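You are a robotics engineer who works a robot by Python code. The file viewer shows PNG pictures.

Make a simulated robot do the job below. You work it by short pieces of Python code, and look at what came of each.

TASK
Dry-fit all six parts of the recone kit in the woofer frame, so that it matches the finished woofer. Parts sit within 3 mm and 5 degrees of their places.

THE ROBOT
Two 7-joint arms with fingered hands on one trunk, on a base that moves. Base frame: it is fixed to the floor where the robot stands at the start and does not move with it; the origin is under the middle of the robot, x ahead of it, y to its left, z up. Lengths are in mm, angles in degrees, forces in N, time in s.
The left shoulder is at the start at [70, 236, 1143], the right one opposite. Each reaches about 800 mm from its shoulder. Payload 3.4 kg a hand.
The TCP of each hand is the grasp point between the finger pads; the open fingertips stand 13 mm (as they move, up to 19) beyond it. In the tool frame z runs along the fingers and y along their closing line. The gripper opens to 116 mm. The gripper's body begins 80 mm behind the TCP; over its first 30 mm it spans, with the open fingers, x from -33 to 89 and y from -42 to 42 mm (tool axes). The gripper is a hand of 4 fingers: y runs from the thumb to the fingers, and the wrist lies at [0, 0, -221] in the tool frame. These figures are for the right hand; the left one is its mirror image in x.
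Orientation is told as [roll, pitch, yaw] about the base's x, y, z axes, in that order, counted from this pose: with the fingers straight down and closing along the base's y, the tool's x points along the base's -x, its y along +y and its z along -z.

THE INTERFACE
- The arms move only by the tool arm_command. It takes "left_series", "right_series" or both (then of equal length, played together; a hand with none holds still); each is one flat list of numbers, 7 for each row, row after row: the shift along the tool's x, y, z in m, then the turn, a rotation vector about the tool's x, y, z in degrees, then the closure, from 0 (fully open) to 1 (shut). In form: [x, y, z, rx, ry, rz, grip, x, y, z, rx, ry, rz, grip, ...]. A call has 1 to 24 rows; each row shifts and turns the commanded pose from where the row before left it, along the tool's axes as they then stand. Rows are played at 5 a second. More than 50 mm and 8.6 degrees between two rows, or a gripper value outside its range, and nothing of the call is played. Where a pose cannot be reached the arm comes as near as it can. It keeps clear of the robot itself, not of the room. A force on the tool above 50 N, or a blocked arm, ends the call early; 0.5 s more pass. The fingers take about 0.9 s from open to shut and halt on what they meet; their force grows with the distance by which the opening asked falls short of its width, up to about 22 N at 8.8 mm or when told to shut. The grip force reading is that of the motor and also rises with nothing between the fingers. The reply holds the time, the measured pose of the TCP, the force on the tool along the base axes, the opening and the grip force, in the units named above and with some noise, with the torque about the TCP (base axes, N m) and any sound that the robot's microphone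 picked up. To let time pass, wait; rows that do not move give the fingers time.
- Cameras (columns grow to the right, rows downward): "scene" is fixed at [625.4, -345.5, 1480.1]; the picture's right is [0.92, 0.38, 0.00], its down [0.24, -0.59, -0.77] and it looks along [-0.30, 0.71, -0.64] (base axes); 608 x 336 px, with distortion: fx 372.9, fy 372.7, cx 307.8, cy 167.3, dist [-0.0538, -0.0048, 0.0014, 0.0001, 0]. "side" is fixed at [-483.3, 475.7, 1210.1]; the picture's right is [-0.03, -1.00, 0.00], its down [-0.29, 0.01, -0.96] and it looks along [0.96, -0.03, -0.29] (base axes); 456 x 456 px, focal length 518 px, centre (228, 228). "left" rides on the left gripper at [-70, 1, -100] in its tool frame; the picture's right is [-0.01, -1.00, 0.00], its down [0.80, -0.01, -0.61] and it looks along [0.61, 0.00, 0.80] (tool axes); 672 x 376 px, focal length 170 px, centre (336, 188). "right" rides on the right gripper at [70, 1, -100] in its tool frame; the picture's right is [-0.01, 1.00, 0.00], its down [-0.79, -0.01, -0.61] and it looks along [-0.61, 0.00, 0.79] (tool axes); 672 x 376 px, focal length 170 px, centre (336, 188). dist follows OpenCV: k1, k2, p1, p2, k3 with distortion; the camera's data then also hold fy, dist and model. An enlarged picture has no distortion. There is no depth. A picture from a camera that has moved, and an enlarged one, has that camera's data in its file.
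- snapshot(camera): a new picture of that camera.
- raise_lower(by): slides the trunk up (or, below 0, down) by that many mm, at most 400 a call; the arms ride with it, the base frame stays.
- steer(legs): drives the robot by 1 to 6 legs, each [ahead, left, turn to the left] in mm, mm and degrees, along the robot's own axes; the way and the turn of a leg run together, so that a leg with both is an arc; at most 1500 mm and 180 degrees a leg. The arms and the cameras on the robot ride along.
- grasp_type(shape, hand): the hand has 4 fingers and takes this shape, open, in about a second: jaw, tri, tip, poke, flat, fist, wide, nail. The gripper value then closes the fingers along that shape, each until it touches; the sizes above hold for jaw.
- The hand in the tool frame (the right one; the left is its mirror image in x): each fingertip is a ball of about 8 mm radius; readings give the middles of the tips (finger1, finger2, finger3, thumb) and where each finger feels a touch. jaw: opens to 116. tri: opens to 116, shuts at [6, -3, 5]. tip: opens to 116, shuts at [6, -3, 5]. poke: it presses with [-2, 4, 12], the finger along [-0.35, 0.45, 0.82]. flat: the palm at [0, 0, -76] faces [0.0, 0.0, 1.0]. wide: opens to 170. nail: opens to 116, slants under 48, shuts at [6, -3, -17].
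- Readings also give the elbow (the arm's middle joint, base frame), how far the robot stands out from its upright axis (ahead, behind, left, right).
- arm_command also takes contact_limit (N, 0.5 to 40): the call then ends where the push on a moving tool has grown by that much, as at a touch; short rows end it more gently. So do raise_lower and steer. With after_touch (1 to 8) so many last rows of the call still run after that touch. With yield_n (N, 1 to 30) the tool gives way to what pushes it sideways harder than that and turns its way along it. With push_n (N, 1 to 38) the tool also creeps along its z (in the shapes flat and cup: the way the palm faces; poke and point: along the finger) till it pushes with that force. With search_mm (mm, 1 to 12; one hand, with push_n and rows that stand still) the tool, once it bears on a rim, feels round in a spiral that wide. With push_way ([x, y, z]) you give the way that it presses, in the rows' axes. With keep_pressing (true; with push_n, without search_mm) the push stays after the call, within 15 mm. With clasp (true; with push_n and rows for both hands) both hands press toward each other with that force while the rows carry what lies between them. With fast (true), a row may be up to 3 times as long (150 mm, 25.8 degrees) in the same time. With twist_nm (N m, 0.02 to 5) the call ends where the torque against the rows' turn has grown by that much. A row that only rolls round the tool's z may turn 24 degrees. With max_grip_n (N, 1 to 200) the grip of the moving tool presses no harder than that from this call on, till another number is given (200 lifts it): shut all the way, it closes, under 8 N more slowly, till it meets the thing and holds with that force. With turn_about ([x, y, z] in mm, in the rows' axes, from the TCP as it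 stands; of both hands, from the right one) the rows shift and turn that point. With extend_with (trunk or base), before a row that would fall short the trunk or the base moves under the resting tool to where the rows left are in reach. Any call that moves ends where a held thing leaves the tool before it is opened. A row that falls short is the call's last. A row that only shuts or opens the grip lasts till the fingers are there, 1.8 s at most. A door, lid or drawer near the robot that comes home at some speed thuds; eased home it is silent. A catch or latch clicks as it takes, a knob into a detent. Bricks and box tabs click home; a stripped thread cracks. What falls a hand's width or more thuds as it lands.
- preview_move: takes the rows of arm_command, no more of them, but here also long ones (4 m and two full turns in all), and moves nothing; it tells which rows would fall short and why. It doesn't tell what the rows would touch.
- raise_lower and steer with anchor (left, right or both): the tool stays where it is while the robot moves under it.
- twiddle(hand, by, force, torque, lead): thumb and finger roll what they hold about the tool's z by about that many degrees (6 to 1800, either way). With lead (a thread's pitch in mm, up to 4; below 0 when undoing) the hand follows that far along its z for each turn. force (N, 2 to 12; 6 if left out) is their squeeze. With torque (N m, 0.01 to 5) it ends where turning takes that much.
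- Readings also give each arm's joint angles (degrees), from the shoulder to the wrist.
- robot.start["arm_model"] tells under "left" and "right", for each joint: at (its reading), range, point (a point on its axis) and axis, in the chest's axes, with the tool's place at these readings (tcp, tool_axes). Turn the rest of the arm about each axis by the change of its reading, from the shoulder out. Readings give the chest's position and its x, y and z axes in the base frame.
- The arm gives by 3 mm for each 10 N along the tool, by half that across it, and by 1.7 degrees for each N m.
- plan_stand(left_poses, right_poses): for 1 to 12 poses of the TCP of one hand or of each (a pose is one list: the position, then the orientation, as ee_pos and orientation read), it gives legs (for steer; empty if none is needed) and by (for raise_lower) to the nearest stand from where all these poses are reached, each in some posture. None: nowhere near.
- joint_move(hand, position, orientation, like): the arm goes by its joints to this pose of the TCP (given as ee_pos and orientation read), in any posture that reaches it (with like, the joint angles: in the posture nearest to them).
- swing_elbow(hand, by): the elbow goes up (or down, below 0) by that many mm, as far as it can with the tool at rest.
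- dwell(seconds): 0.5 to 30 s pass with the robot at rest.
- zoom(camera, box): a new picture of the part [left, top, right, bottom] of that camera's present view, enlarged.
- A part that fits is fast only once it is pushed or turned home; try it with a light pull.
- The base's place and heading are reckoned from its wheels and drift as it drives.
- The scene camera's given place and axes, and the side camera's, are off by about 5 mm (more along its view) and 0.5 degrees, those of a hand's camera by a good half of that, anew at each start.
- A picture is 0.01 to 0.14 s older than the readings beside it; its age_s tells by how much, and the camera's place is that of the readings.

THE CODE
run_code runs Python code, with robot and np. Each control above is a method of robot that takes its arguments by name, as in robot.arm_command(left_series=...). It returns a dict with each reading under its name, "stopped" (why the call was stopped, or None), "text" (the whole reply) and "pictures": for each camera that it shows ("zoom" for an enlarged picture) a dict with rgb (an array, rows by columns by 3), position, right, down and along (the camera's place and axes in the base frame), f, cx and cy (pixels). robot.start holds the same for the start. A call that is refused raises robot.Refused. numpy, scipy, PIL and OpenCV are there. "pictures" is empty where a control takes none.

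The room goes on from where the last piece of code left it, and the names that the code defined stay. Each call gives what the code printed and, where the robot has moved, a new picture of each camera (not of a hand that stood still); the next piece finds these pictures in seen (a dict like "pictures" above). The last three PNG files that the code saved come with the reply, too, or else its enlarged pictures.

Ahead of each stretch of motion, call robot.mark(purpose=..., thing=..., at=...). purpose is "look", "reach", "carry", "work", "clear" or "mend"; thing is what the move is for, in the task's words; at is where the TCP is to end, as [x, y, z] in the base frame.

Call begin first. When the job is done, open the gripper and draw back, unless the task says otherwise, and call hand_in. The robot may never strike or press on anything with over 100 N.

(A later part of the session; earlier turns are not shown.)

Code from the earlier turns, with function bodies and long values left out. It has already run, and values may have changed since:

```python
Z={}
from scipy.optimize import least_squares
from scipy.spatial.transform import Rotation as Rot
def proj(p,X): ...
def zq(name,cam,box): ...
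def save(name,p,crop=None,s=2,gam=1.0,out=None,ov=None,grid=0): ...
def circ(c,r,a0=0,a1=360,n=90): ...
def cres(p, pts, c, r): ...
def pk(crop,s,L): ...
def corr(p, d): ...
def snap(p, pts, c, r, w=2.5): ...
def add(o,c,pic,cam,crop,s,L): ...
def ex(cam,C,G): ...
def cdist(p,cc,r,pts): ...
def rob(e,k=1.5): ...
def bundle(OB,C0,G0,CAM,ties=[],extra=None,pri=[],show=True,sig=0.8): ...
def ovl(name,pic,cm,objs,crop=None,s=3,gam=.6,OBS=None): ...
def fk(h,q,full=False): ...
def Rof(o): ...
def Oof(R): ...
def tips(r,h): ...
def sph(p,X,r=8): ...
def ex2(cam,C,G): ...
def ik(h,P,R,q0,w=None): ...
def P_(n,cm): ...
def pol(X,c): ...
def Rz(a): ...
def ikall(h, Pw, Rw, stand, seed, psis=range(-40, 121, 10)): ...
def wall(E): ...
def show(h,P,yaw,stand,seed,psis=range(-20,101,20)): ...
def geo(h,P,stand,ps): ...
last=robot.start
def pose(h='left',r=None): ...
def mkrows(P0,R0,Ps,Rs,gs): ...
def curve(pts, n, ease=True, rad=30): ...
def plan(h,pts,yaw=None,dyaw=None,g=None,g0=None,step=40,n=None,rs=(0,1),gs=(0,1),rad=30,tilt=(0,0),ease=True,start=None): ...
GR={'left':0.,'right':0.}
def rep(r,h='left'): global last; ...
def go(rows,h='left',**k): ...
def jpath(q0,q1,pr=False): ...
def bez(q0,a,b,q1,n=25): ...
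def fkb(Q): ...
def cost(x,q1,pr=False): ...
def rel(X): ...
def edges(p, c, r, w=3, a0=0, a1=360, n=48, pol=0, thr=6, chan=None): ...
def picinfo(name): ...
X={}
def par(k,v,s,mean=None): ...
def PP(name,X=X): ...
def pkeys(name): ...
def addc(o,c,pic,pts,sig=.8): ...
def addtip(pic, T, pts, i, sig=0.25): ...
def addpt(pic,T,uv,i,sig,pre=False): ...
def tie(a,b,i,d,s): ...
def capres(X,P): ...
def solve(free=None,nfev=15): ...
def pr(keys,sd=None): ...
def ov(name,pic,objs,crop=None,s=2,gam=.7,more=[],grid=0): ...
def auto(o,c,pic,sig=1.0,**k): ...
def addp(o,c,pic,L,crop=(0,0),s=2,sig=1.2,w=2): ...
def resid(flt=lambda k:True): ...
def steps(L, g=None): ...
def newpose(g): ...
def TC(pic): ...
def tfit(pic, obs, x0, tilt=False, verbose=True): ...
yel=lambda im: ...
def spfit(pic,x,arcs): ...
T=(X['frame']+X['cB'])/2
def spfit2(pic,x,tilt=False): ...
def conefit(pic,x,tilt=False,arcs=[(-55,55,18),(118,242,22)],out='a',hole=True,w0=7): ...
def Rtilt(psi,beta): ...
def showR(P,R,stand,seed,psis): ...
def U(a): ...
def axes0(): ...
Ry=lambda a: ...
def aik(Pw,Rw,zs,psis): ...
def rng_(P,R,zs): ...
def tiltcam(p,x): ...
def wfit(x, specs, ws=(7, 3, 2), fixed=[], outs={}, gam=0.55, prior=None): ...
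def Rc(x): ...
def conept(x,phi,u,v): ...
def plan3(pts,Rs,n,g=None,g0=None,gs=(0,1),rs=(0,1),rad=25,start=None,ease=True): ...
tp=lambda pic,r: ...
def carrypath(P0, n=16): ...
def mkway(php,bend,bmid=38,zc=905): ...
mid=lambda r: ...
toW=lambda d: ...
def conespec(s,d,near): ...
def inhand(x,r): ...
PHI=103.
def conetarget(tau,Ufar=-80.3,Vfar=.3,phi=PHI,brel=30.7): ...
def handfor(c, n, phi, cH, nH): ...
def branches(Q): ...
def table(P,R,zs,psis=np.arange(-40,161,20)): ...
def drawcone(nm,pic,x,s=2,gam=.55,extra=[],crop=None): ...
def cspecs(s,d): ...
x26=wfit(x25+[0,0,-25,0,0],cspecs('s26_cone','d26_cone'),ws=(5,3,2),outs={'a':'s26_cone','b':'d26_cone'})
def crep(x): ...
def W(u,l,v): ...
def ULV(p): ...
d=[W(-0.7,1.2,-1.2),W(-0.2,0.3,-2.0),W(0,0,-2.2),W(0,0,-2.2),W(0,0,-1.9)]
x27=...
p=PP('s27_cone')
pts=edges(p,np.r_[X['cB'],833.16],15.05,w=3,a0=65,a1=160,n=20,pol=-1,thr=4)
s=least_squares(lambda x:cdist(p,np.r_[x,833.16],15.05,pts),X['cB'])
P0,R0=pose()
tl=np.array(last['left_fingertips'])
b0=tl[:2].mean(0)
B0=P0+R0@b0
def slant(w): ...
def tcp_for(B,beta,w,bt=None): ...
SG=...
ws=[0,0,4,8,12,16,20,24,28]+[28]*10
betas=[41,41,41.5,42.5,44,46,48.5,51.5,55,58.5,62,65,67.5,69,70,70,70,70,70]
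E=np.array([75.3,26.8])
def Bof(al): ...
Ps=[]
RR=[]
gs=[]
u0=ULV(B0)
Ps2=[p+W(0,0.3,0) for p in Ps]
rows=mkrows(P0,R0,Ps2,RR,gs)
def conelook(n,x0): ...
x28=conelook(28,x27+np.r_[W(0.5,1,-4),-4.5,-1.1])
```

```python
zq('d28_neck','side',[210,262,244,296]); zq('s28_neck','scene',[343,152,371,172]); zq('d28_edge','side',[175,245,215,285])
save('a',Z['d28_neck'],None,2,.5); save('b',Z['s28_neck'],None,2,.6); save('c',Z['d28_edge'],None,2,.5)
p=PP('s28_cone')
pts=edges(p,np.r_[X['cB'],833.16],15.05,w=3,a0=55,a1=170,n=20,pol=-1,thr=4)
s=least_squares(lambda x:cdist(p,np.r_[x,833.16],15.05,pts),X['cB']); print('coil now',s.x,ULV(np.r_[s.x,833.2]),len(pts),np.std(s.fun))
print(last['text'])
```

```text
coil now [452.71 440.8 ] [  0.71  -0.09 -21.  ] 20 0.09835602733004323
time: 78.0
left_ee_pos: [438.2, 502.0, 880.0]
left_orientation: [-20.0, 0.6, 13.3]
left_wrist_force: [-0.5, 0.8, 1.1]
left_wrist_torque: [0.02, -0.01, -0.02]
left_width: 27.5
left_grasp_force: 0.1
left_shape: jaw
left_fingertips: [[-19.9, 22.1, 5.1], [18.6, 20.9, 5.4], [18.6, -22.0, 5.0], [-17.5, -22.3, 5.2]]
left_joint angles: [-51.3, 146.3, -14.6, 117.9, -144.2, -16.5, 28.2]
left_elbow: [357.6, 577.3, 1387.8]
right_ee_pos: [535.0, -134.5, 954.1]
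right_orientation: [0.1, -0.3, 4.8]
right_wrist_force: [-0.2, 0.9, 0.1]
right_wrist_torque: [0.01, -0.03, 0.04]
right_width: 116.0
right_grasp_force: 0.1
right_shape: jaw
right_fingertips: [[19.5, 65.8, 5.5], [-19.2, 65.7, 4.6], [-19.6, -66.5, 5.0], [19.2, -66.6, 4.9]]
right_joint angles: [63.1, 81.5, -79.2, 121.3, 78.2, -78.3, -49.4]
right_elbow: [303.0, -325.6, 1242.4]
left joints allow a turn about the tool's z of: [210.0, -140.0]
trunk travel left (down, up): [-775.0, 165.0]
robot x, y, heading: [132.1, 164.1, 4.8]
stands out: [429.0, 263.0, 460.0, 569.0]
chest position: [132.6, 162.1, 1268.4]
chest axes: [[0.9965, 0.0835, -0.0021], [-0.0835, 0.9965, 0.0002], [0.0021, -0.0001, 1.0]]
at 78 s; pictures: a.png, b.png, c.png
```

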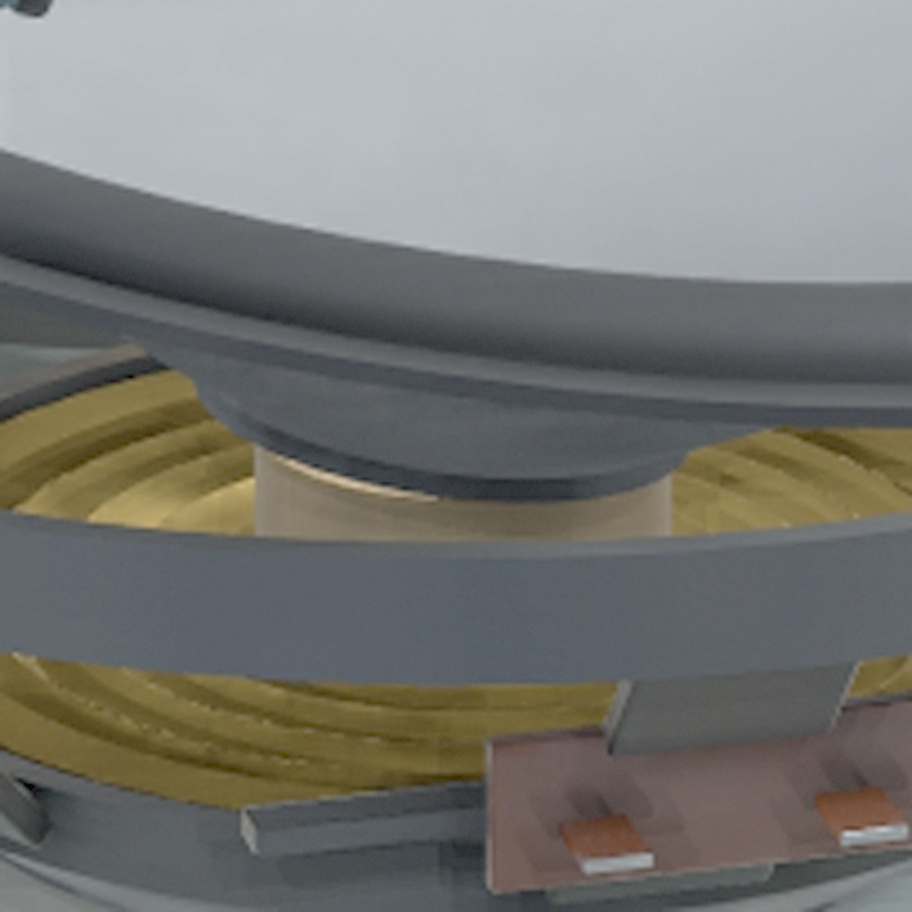

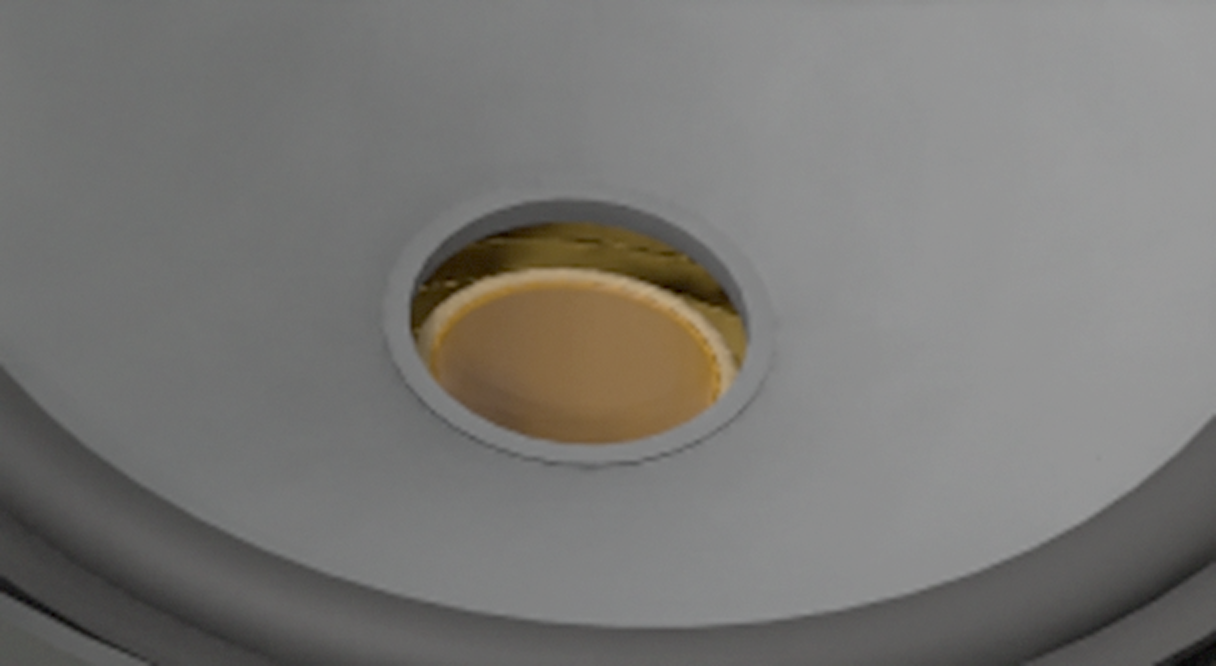

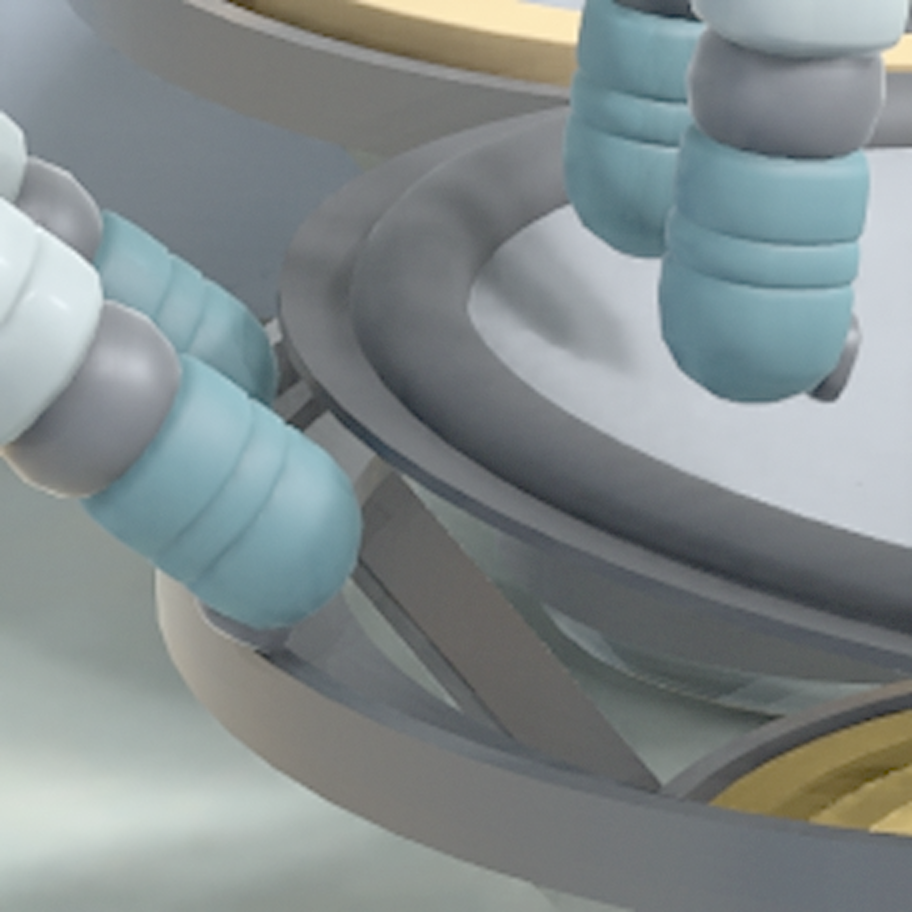

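```python
tp=tips(last,'left'); print(ULV(tp))
p=PP('d28_edge'); 
def ballov(p,c,r=7.5):
    d=c-p['position']; d/=np.linalg.norm(d); a=np.cross(d,[0,0,1]); a/=np.linalg.norm(a); b=np.cross(d,a); t=np.radians(np.arange(0,360,6))
    return proj(p,c+r*(np.cos(t)[:,None]*a+np.sin(t)[:,None]*b))-.5
P,R=pose(); nom=P+np.array([[-19,21.8,5],[19,21.8,5],[19,-21.8,5],[-19,-21.8,5]])@R.T; print(ULV(nom))
for nm,pic in (('a','d28_edge'),('b','l28_neck')):
    p=PP(pic); drawcone(nm,pic,x28,extra=[(ballov(p,c),(255,0,0)) for c in nom]+[(proj(p,circ(np.r_[T,858.8],r,n=200))-.5,(255,255,0)) for r in (84.5,87.7)])
```

```text
[[ 82.73  19.21  13.24]
 [ 81.3  -19.28  13.77]
 [ 41.13 -18.91  28.82]
 [ 40.97  17.19  28.36]]
[[ 82.48  18.32  13.45]
 [ 82.28 -19.68  13.85]
 [ 41.31 -19.31  28.76]
 [ 41.51  18.69  28.36]]
at 78 s; pictures: a.png, b.png
```

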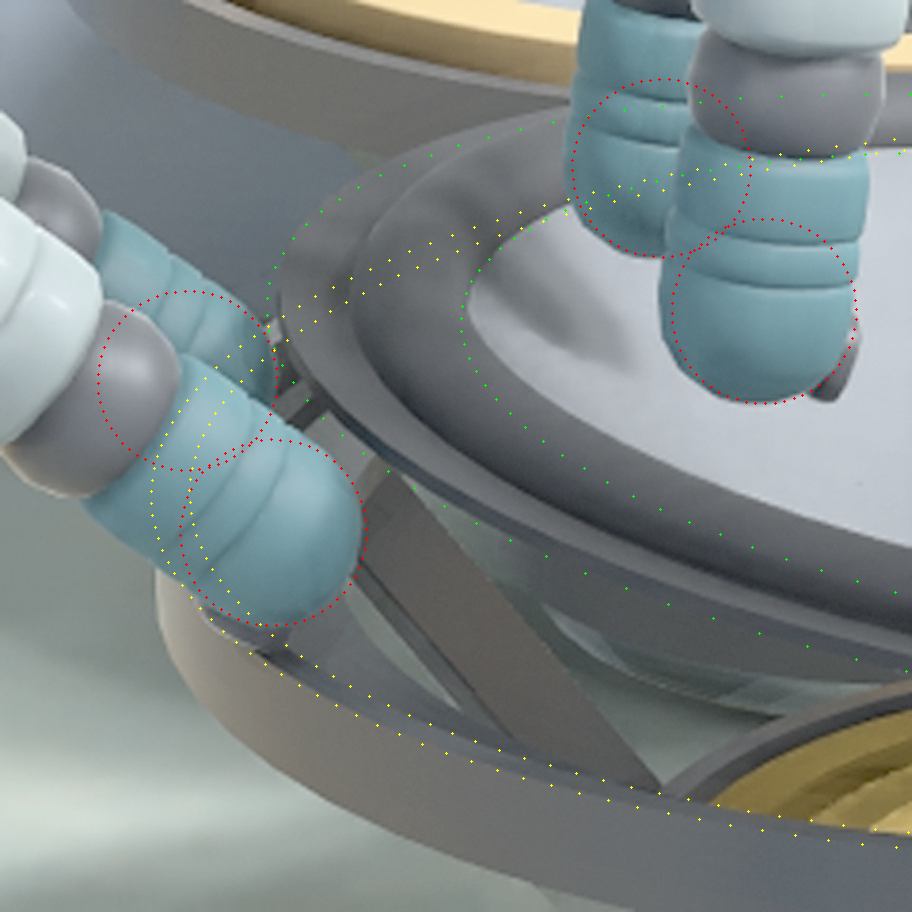

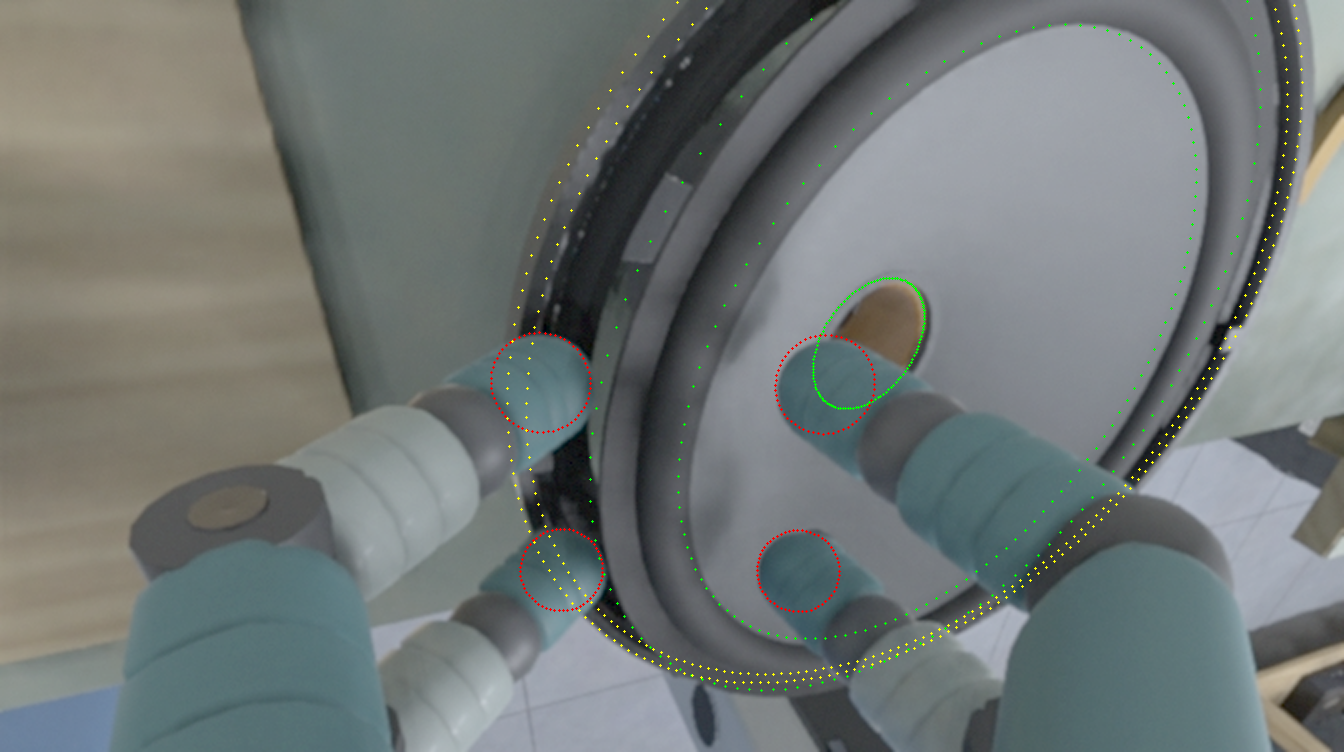

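```python
sp=cspecs('s28_cone','d28_cone')+[('s28_cone',0,80.,[(70,90,6),(118,150,8)],1,None),('d28_edge',0.3,63.7,[(75,100,8)],-1,None),('d28_edge',0,80.,[(60,85,8)],0,None),('d28_neck',0.3,63.7,[(-175,-140,8)],0,None)]
sp=sp[:-1]
x28=wfit(x28+[0,0,.3,.3,0],sp,ws=(6,4,3),outs={'a':'d28_edge','b':'s28_cone'}); crep(x28)
# hand-camera-only fit
xl=wfit(x28+np.r_[W(-1.2,0,0),0,0],[('l28_neck',0.3,63.7,[(-130,80,40)],-1,None),('l28_neck',0,80.,[(40,95,14)],0,None),('l28_neck',-27.2,15.7,[(-130,10,14)],0,None)],ws=(7,4,3),outs={'c':'l28_neck'}); crep(xl)
```

```text
pose [453.1, 437.86, 865.07, 7.71, 1.67] [('s28_cone', 63.7, 40, 0.7), ('s28_cone', 15.7, 24, 0.3), ('d28_cone', 63.7, 20, 0.7), ('s28_cone', 80.0, 11, 0.8), ('d28_edge', 63.7, 6, 1.2), ('d28_edge', 80.0, 1, 3.2)]
U,L,V centre [-2.2, -0.4, 10.9] far [-81.5, -0.3, -0.1] near [77.0, -0.4, 21.8] neck [1.9, -0.3, -19.3] tilt 7.9 side tilt 0.1
pose [453.07, 438.64, 868.44, 8.46, 1.91] [('l28_neck', 63.7, 36, 0.6), ('l28_neck', 80.0, 12, 1.0), ('l28_neck', 15.7, 11, 0.9)]
U,L,V centre [-1.5, -0.2, 14.2] far [-80.6, -0.2, 2.2] near [77.6, -0.2, 26.3] neck [3.1, -0.2, -15.9] tilt 8.7 side tilt 0.0
at 78 s; pictures: a.png, b.png, c.png
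```

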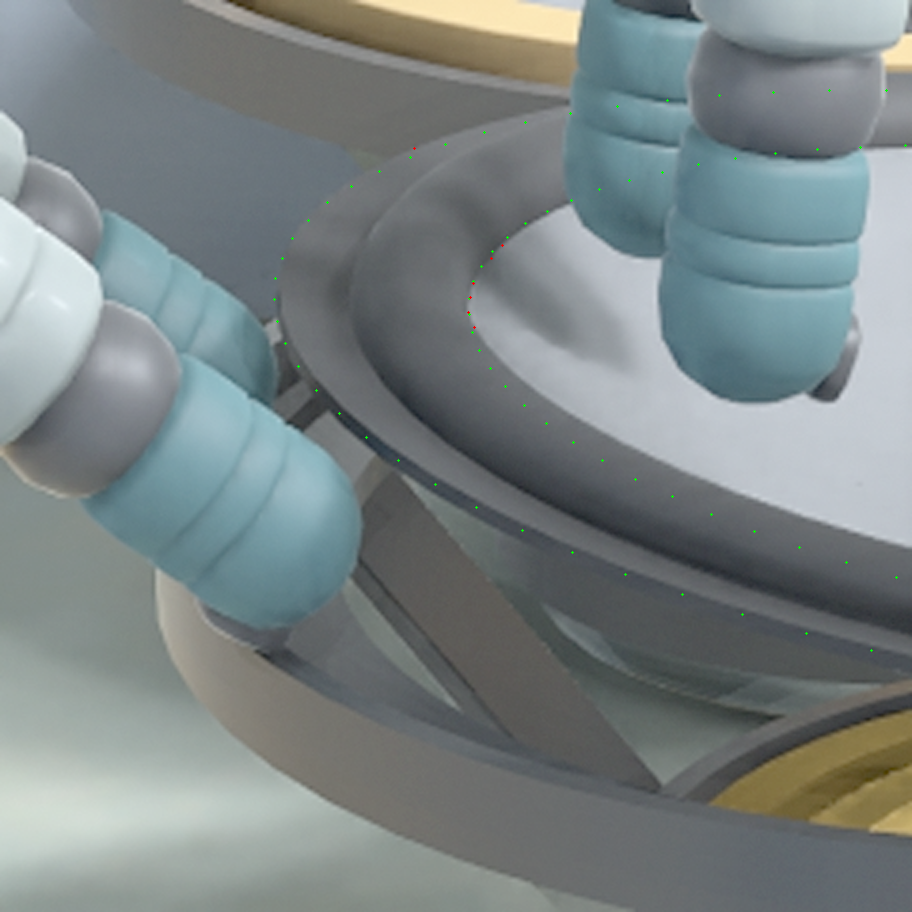

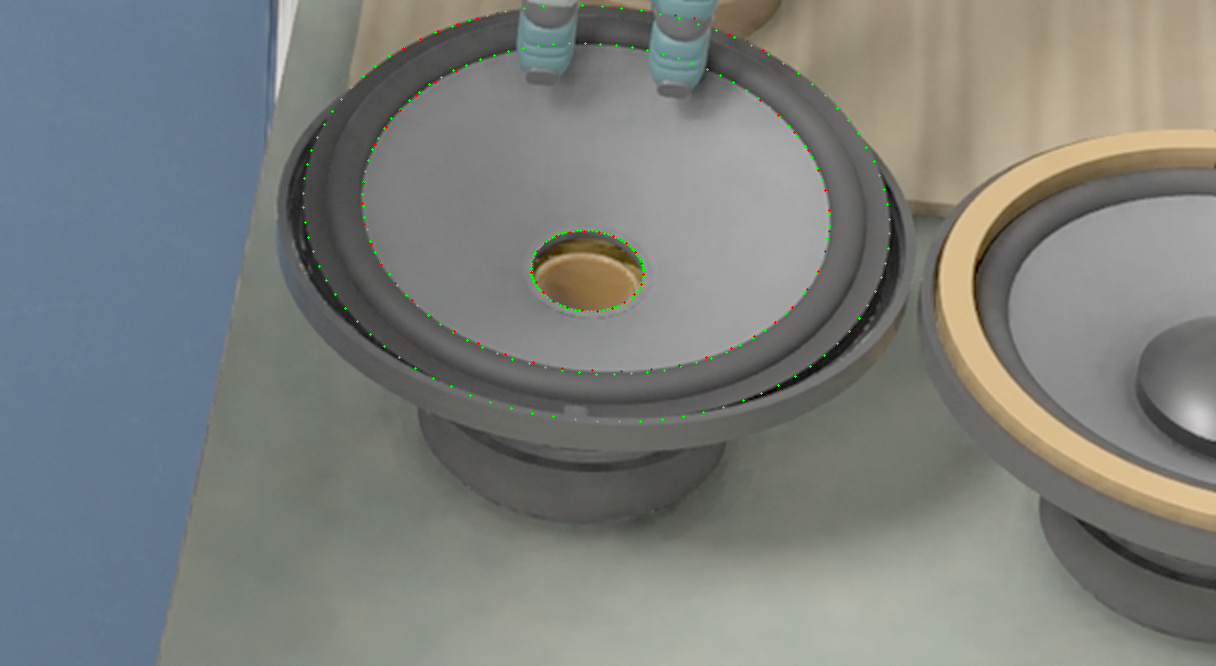

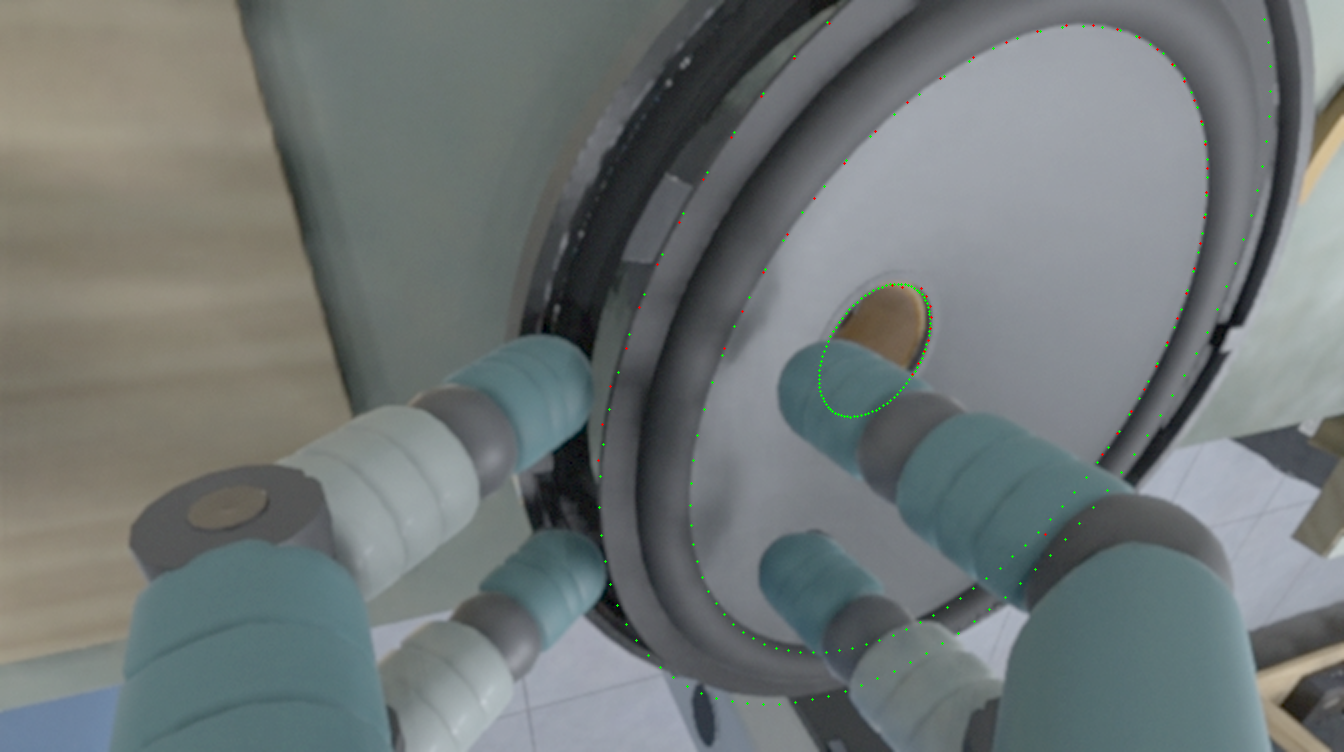

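```python
P0,R0=pose(); bt=np.array([0,21.8,5.]); B0=P0+R0@bt; u0=ULV(B0); print(u0)
path=[(1.6,2.0),(2.4,6.5),(2.4,11.5),(1.0,15.5),(-1.4,16.6),(-2.2,15.2),(-2.2,13.4),(-2.2,11.6),(-2.2,9.8),(-2.3,8.0),(-2.5,6.4)]
def mk(dbeta):
    Ps=[];RR=[]
    for i,(du,dv) in enumerate(path):
        b=dbeta*min(1,(i+1)/5); R=Rot.from_rotvec(R0[:,0]*np.radians(SG*b)).as_matrix()@R0
        Ps.append(B0+W(du,0,dv)-R@bt); RR.append(R)
    return mkrows(P0,R0,Ps,RR,[GR['left']]*len(Ps)),Ps
for db in (0,-5,-10):
    print(db,robot.preview_move(left_series=mk(db)[0])['text'][:500])
```

```text
[82.38 -0.68 13.65]
0 every row is in reach
left fingertips at the last pose, as now bent (base frame): [[453.0, 522.0, 874.0], [416.0, 513.0, 874.0], [426.0, 473.0, 889.0], [462.0, 482.0, 889.0]]
-5 every row is in reach
left fingertips at the last pose, as now bent (base frame): [[453.0, 522.0, 874.0], [416.0, 514.0, 874.0], [425.0, 475.0, 893.0], [461.0, 483.0, 892.0]]
-10 every row is in reach
left fingertips at the last pose, as now bent (base frame): [[453.0, 522.0, 874.0], [416.0, 513.0, 874.0], [425.0, 476.0, 896.0], [461.0, 485.0, 896.0]]
at 78 s; pictures: scene, side
```

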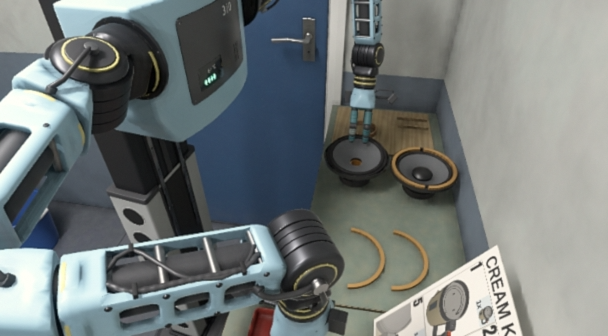

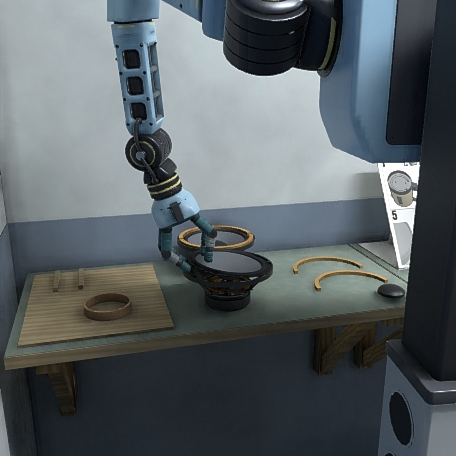

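```python
rows,Ps=mk(0)
robot.mark(purpose='work',thing='cone',at=[float(v) for v in Ps[-1]])
r29=go(rows,contact_limit=4)
print(ULV(tips(last,'left')))
zq('s29_cone','scene',[320,134,396,202]); zq('d29_cone','side',[165,215,285,330]); zq('l29_neck','left',[240,70,430,240]); newpose('l29')
save('a',Z['s29_cone'],None,2,.55);save('b',Z['d29_cone'],None,2,.55);save('c',Z['l29_neck'],None,2,.55)
```

```text
t 80.6 stopped None | pos [437.6, 500.3, 886.8] [-19.8, 0.6, 13.3] F [0.1, 2.6, 1.7] T [0.05, 0.01, 0.01] w 28.1 gf 0.0
   tips [[-19.3, 23.3, 4.9], [19.1, 22.6, 4.6], [18.6, -22.0, 5.0], [-17.5, -22.3, 5.2]] q [-49.3, 146.4, -14.8, 119.2, -147.4, -16.1, 31.6] elbow [354.8, 575.1, 1393.3] wall 280 chest [131.3, 164.2, 1267.8]
    ['left_touch: [[-16.5, 17.4, 7.7], [17.7, 16.9, 8.2], -, -]', "left joints allow a turn about the tool's z of: [210.0, -140.0]"]
[[ 82.45  17.64  19.9 ]
 [ 81.69 -20.75  20.82]
 [ 39.6  -19.88  35.54]
 [ 39.44  16.22  35.08]]
at 81 s; pictures: scene, left, side, a.png, b.png, c.png
```

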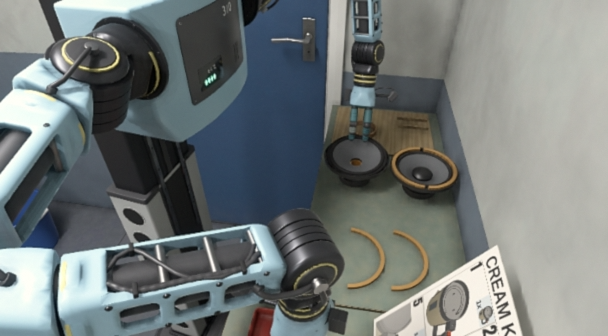

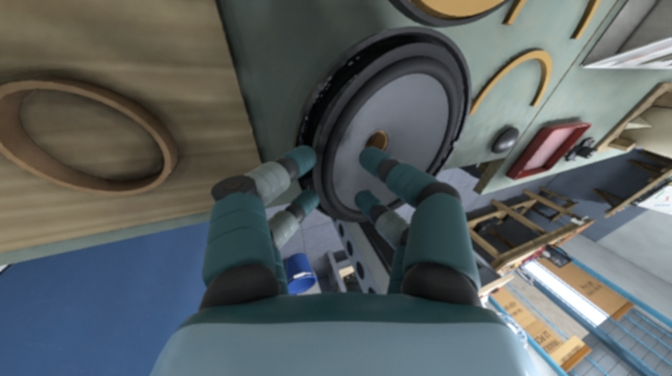

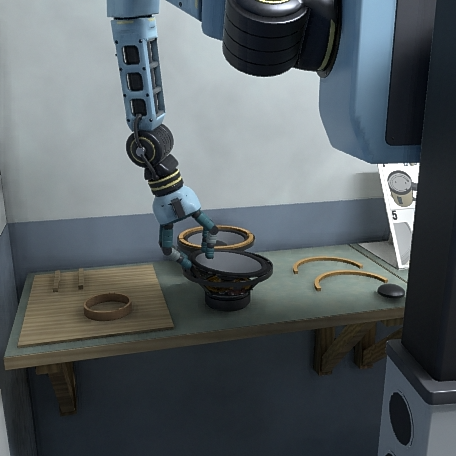

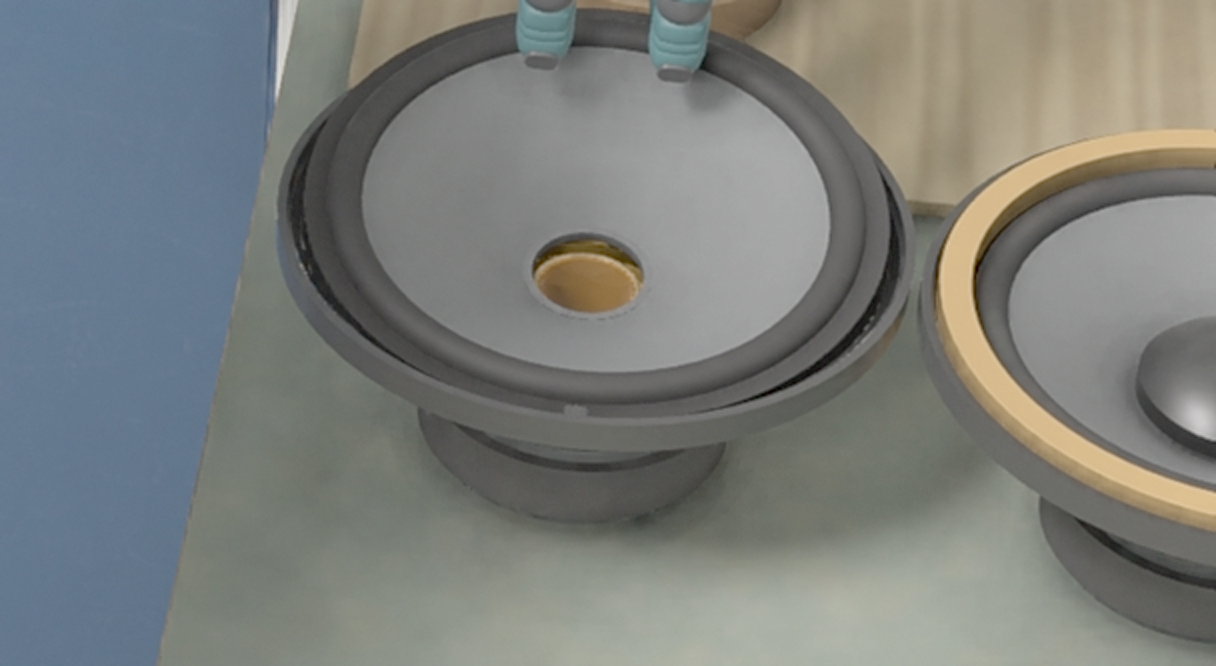

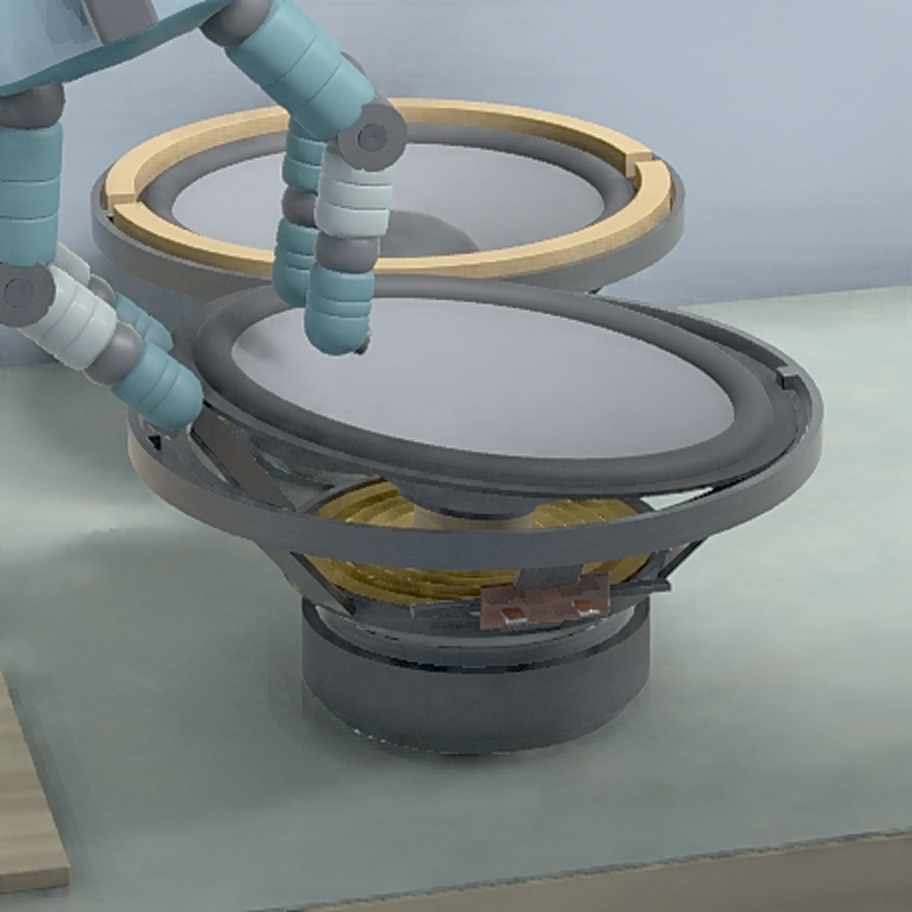

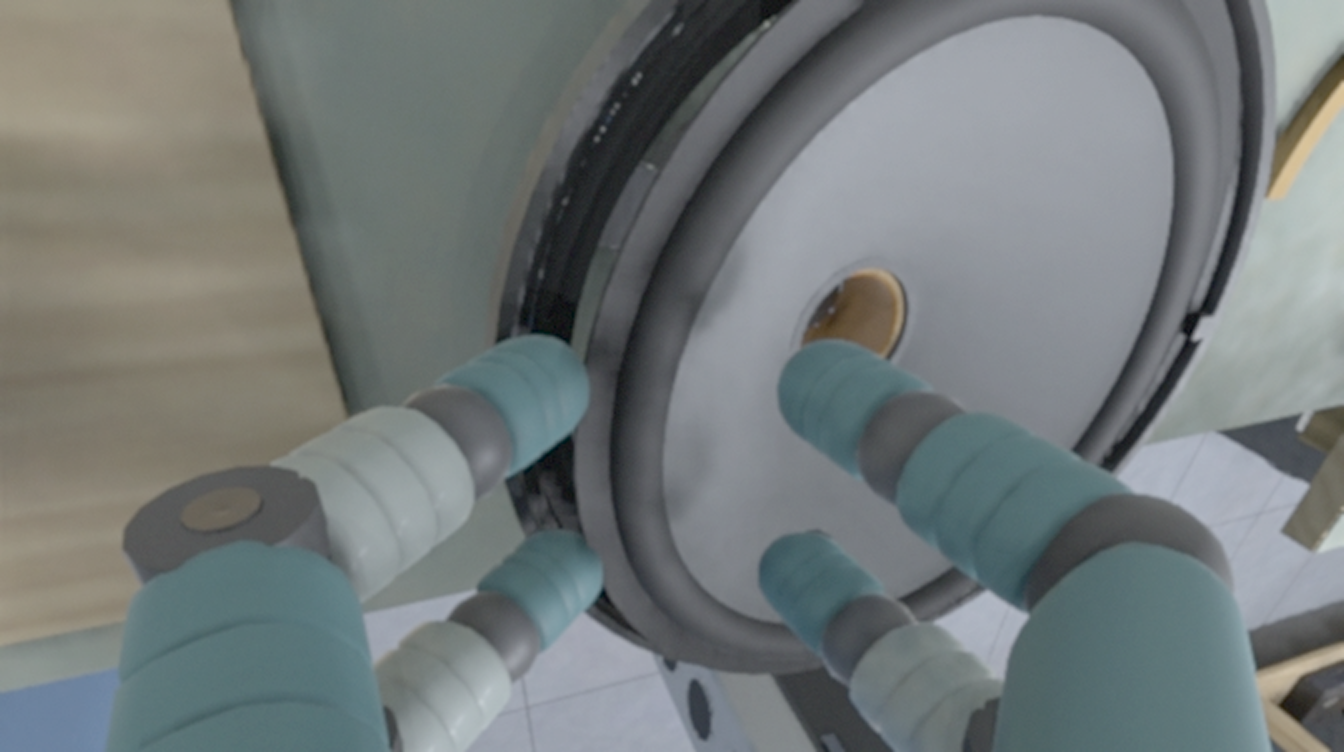

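```python
sp=cspecs('s29_cone','d29_cone')+[('s29_cone',0,80.,[(70,90,6),(118,150,8)],1,None)]
x29=wfit(x28+[0,0,-.5,-.3,0],sp,ws=(5,3,2)); crep(x29)
p=PP('s29_cone')
pts=edges(p,np.r_[X['cB'],833.16],15.05,w=3,a0=55,a1=170,n=20,pol=-1,thr=4)
s=least_squares(lambda x:cdist(p,np.r_[x,833.16],15.05,pts),X['cB']); print('coil now',s.x,ULV(np.r_[s.x,833.2]),len(pts),np.std(s.fun))
zq('d29_neck','side',[210,262,244,296]); zq('d29_lug','side',[252,252,278,278]); zq('l29_lug','left',[385,130,430,175])
save('a',Z['d29_neck'],None,2,.5); save('b',Z['d29_lug'],None,2,.45); save('c',Z['l29_lug'],None,2,.45)
```

```text
pose [453.06, 438.42, 864.37, 7.1, 1.51] [('s29_cone', 63.7, 40, 0.5), ('s29_cone', 15.7, 24, 0.4), ('d29_cone', 63.7, 19, 0.5), ('s29_cone', 80.0, 12, 0.7)]
U,L,V centre [-1.7, -0.3, 10.2] far [-81.0, -0.3, 0.1] near [77.7, -0.3, 20.3] neck [2.2, -0.2, -20.1] tilt 7.3 side tilt 0.1
coil now [452.69 440.81] [  0.73  -0.1  -21.  ] 20 0.08793059160927189
at 81 s; pictures: a.png, b.png, c.png
```

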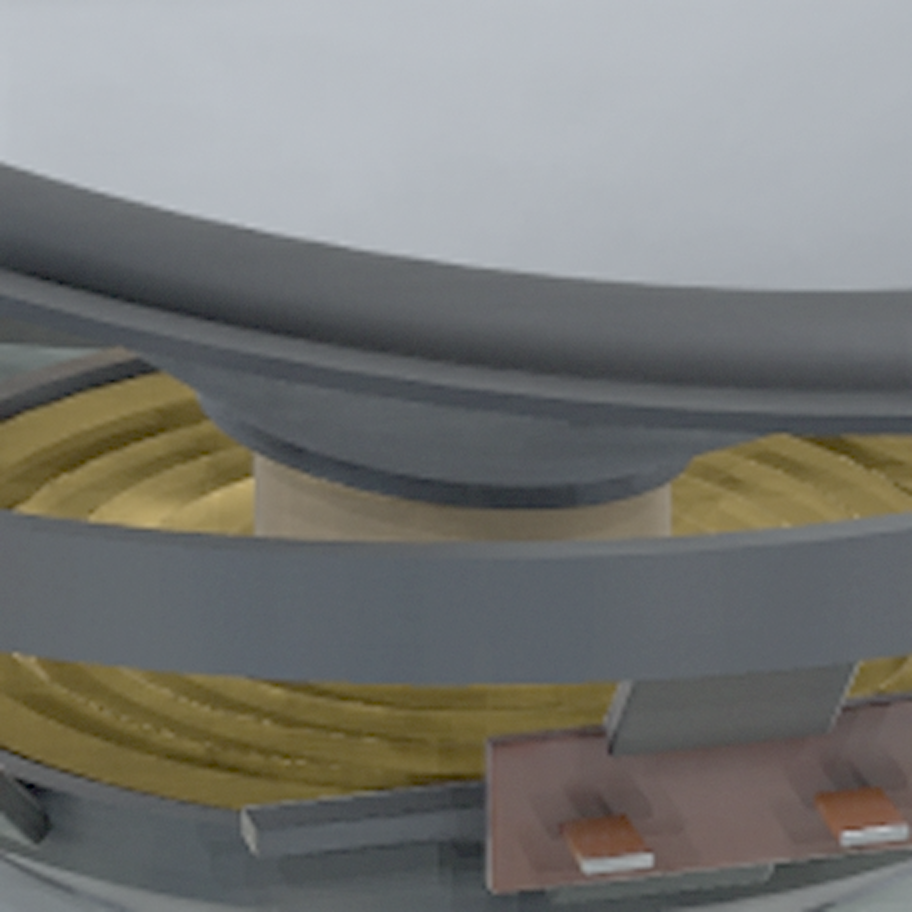

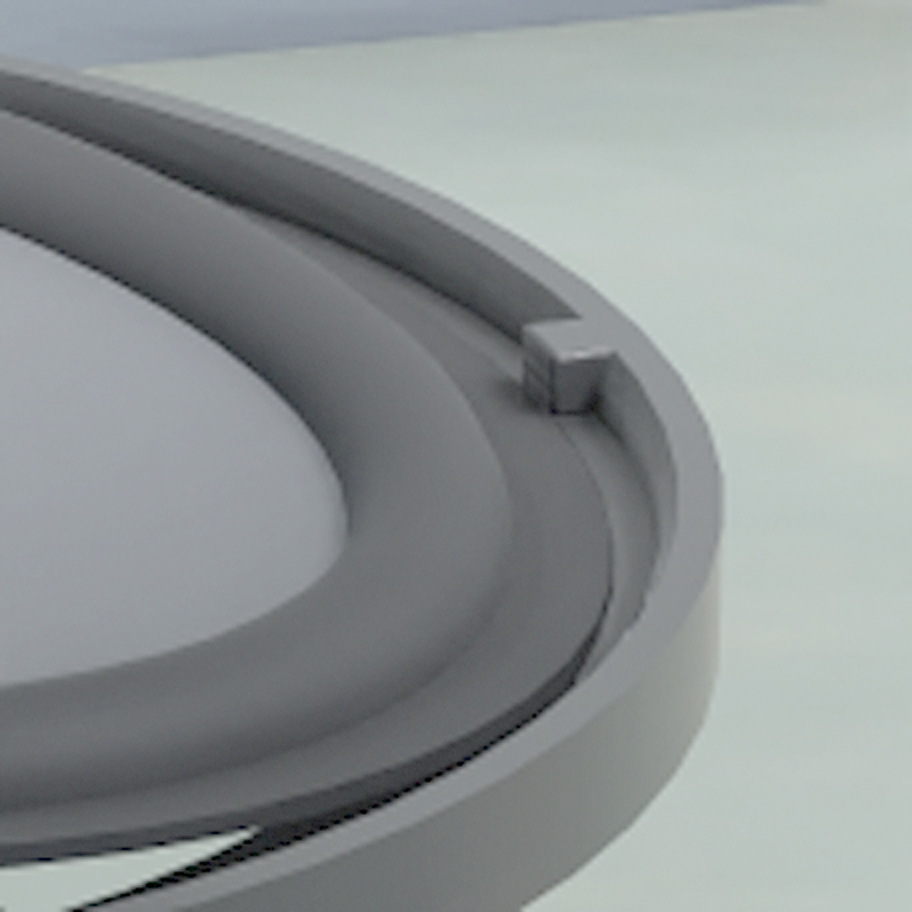

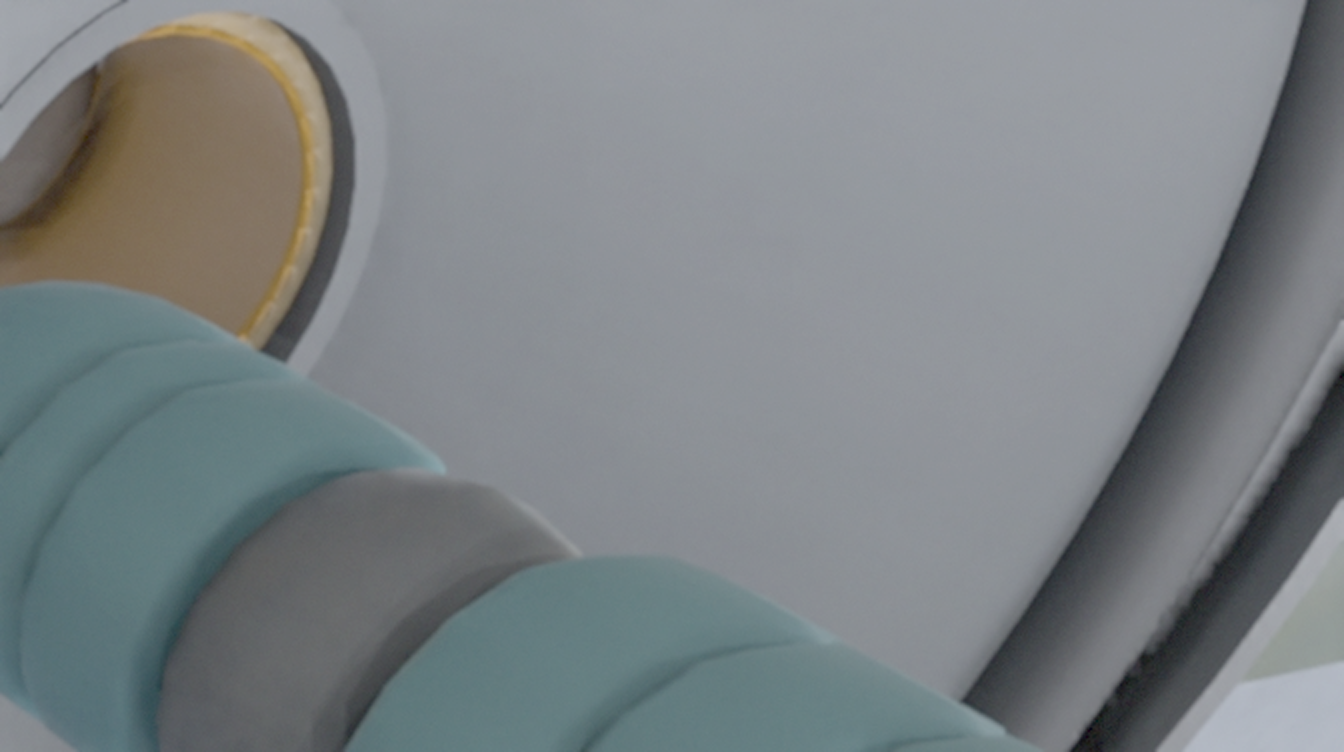

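```python
P0,R0=pose(); bt=np.array([0,21.8,5.]); B0=P0+R0@bt; u0=ULV(B0); print(u0)
path=[(83.0,21.3),(84.0,25),(82.5,31),(74,35),(56,32),(32,20),(10,7),(-4,0),(-8,-3.5)]
press=[(-8,-5.3),(-8,-7.0),(-8,-8.7),(-8,-10.4),(-8,-12)]
def mk2(path,db=0):
    Ps=[];RR=[]
    for i,(u,v) in enumerate(path):
        R=Rot.from_rotvec(R0[:,0]*np.radians(SG*db*min(1,(i+1)/8))).as_matrix()@R0
        Ps.append(np.r_[T,854.2]+W(u,u0[1]+(-0.3-u0[1])*min(1,i/5),v)-R@bt); RR.append(R)
    return mkrows(P0,R0,Ps,RR,[GR['left']]*len(Ps)),Ps,RR
for db in (0,5,10):
    print(db,robot.preview_move(left_series=mk2(path+press,db)[0])['text'][:700])
```

```text
[80.9  -1.65 20.51]
0 every row is in reach
left fingertips at the last pose, as now bent (base frame): [[474.0, 437.0, 841.0], [437.0, 428.0, 842.0], [447.0, 387.0, 857.0], [483.0, 395.0, 857.0]]
5 left hand would fall short: row 5, 7 (row 5: joint 2, 5 at its end (1 is at the shoulder); short by 10.0 mm and 1.0 degrees; another posture of the arm reaches the last pose; with extend_with the robot looks for a place from which the rows are in reach)
left fingertips at the last pose, as now bent (base frame): [[474.0, 437.0, 842.0], [437.0, 428.0, 842.0], [447.0, 386.0, 854.0], [483.0, 394.0, 853.0]]
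10 left hand would fall short: row 4, 5, 6, 7, 8 (row 4: joint 2, 5 at its end (1 is at the shoulder); short by 8.0 mm and 1.0 degrees; another posture of the arm reaches the last pose; with extend_with the robot looks for a place from which the rows are in reach)
left fingertips at the last pose, as now bent (base frame): [[474.0, 437.0, 841.0], [437.0, 428.0, 842.0], [447.0, 385.0, 850.0], [483.0, 393.0, 849.0]]
at 81 s; pictures: scene, side
```

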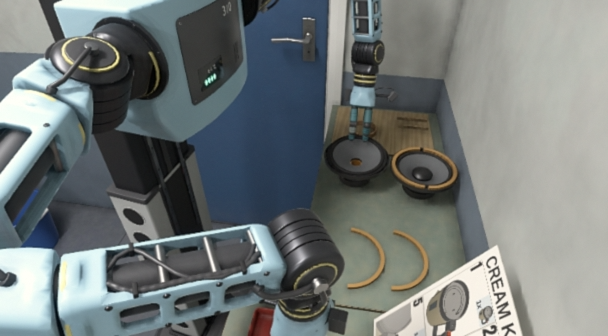

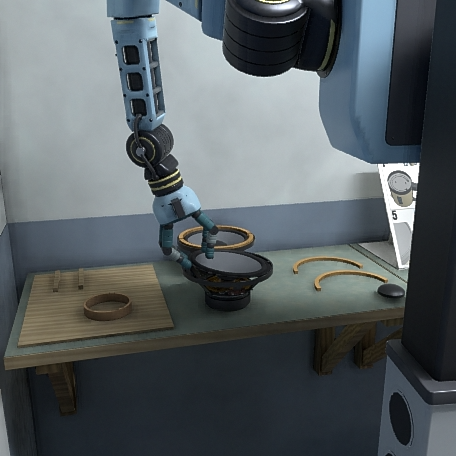

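```python
rows,Ps,RR=mk2(path+press,0)
robot.mark(purpose='work',thing='cone',at=[float(v) for v in Ps[-1]])
r30=go(rows[:4*7])
print(ULV(tips(last,'left')))
x30=conelook(30,x29)
zq('d30_neck','side',[210,262,244,296]); save('c',Z['d30_neck'],None,2,.5)
```

```text
t 81.8 stopped None | pos [442.4, 492.2, 900.7] [-19.8, 0.6, 13.3] F [0.0, 0.0, 0.5] T [-0.02, 0.01, 0.02] w 27.3 gf 0.2
   tips [[-18.7, 21.7, 5.5], [19.0, 22.3, 5.3], [18.6, -22.0, 5.0], [-17.5, -22.3, 5.2]] q [-46.7, 147.5, -14.8, 120.8, -150.3, -16.2, 35.9] elbow [349.1, 572.2, 1406.8] wall 281 chest [131.9, 161.6, 1270.4]
    ["left joints allow a turn about the tool's z of: [220.0, -130.0]"]
[[ 71.77  19.9   33.78]
 [ 72.2  -17.8   34.16]
 [ 30.62 -17.02  49.44]
 [ 30.46  19.08  48.98]]
pose [452.98, 438.51, 864.31, 7.04, 1.34] [('s30_cone', 63.7, 40, 0.4), ('s30_cone', 15.7, 24, 0.4), ('d30_cone', 63.7, 20, 0.5)]
U,L,V centre [-1.6, -0.3, 10.1] far [-81.0, -0.3, 0.1] near [77.8, -0.4, 20.1] neck [2.2, -0.2, -20.1] tilt 7.2 side tilt 0.3
at 82 s; pictures: scene, left, side, a.png, b.png, c.png
```

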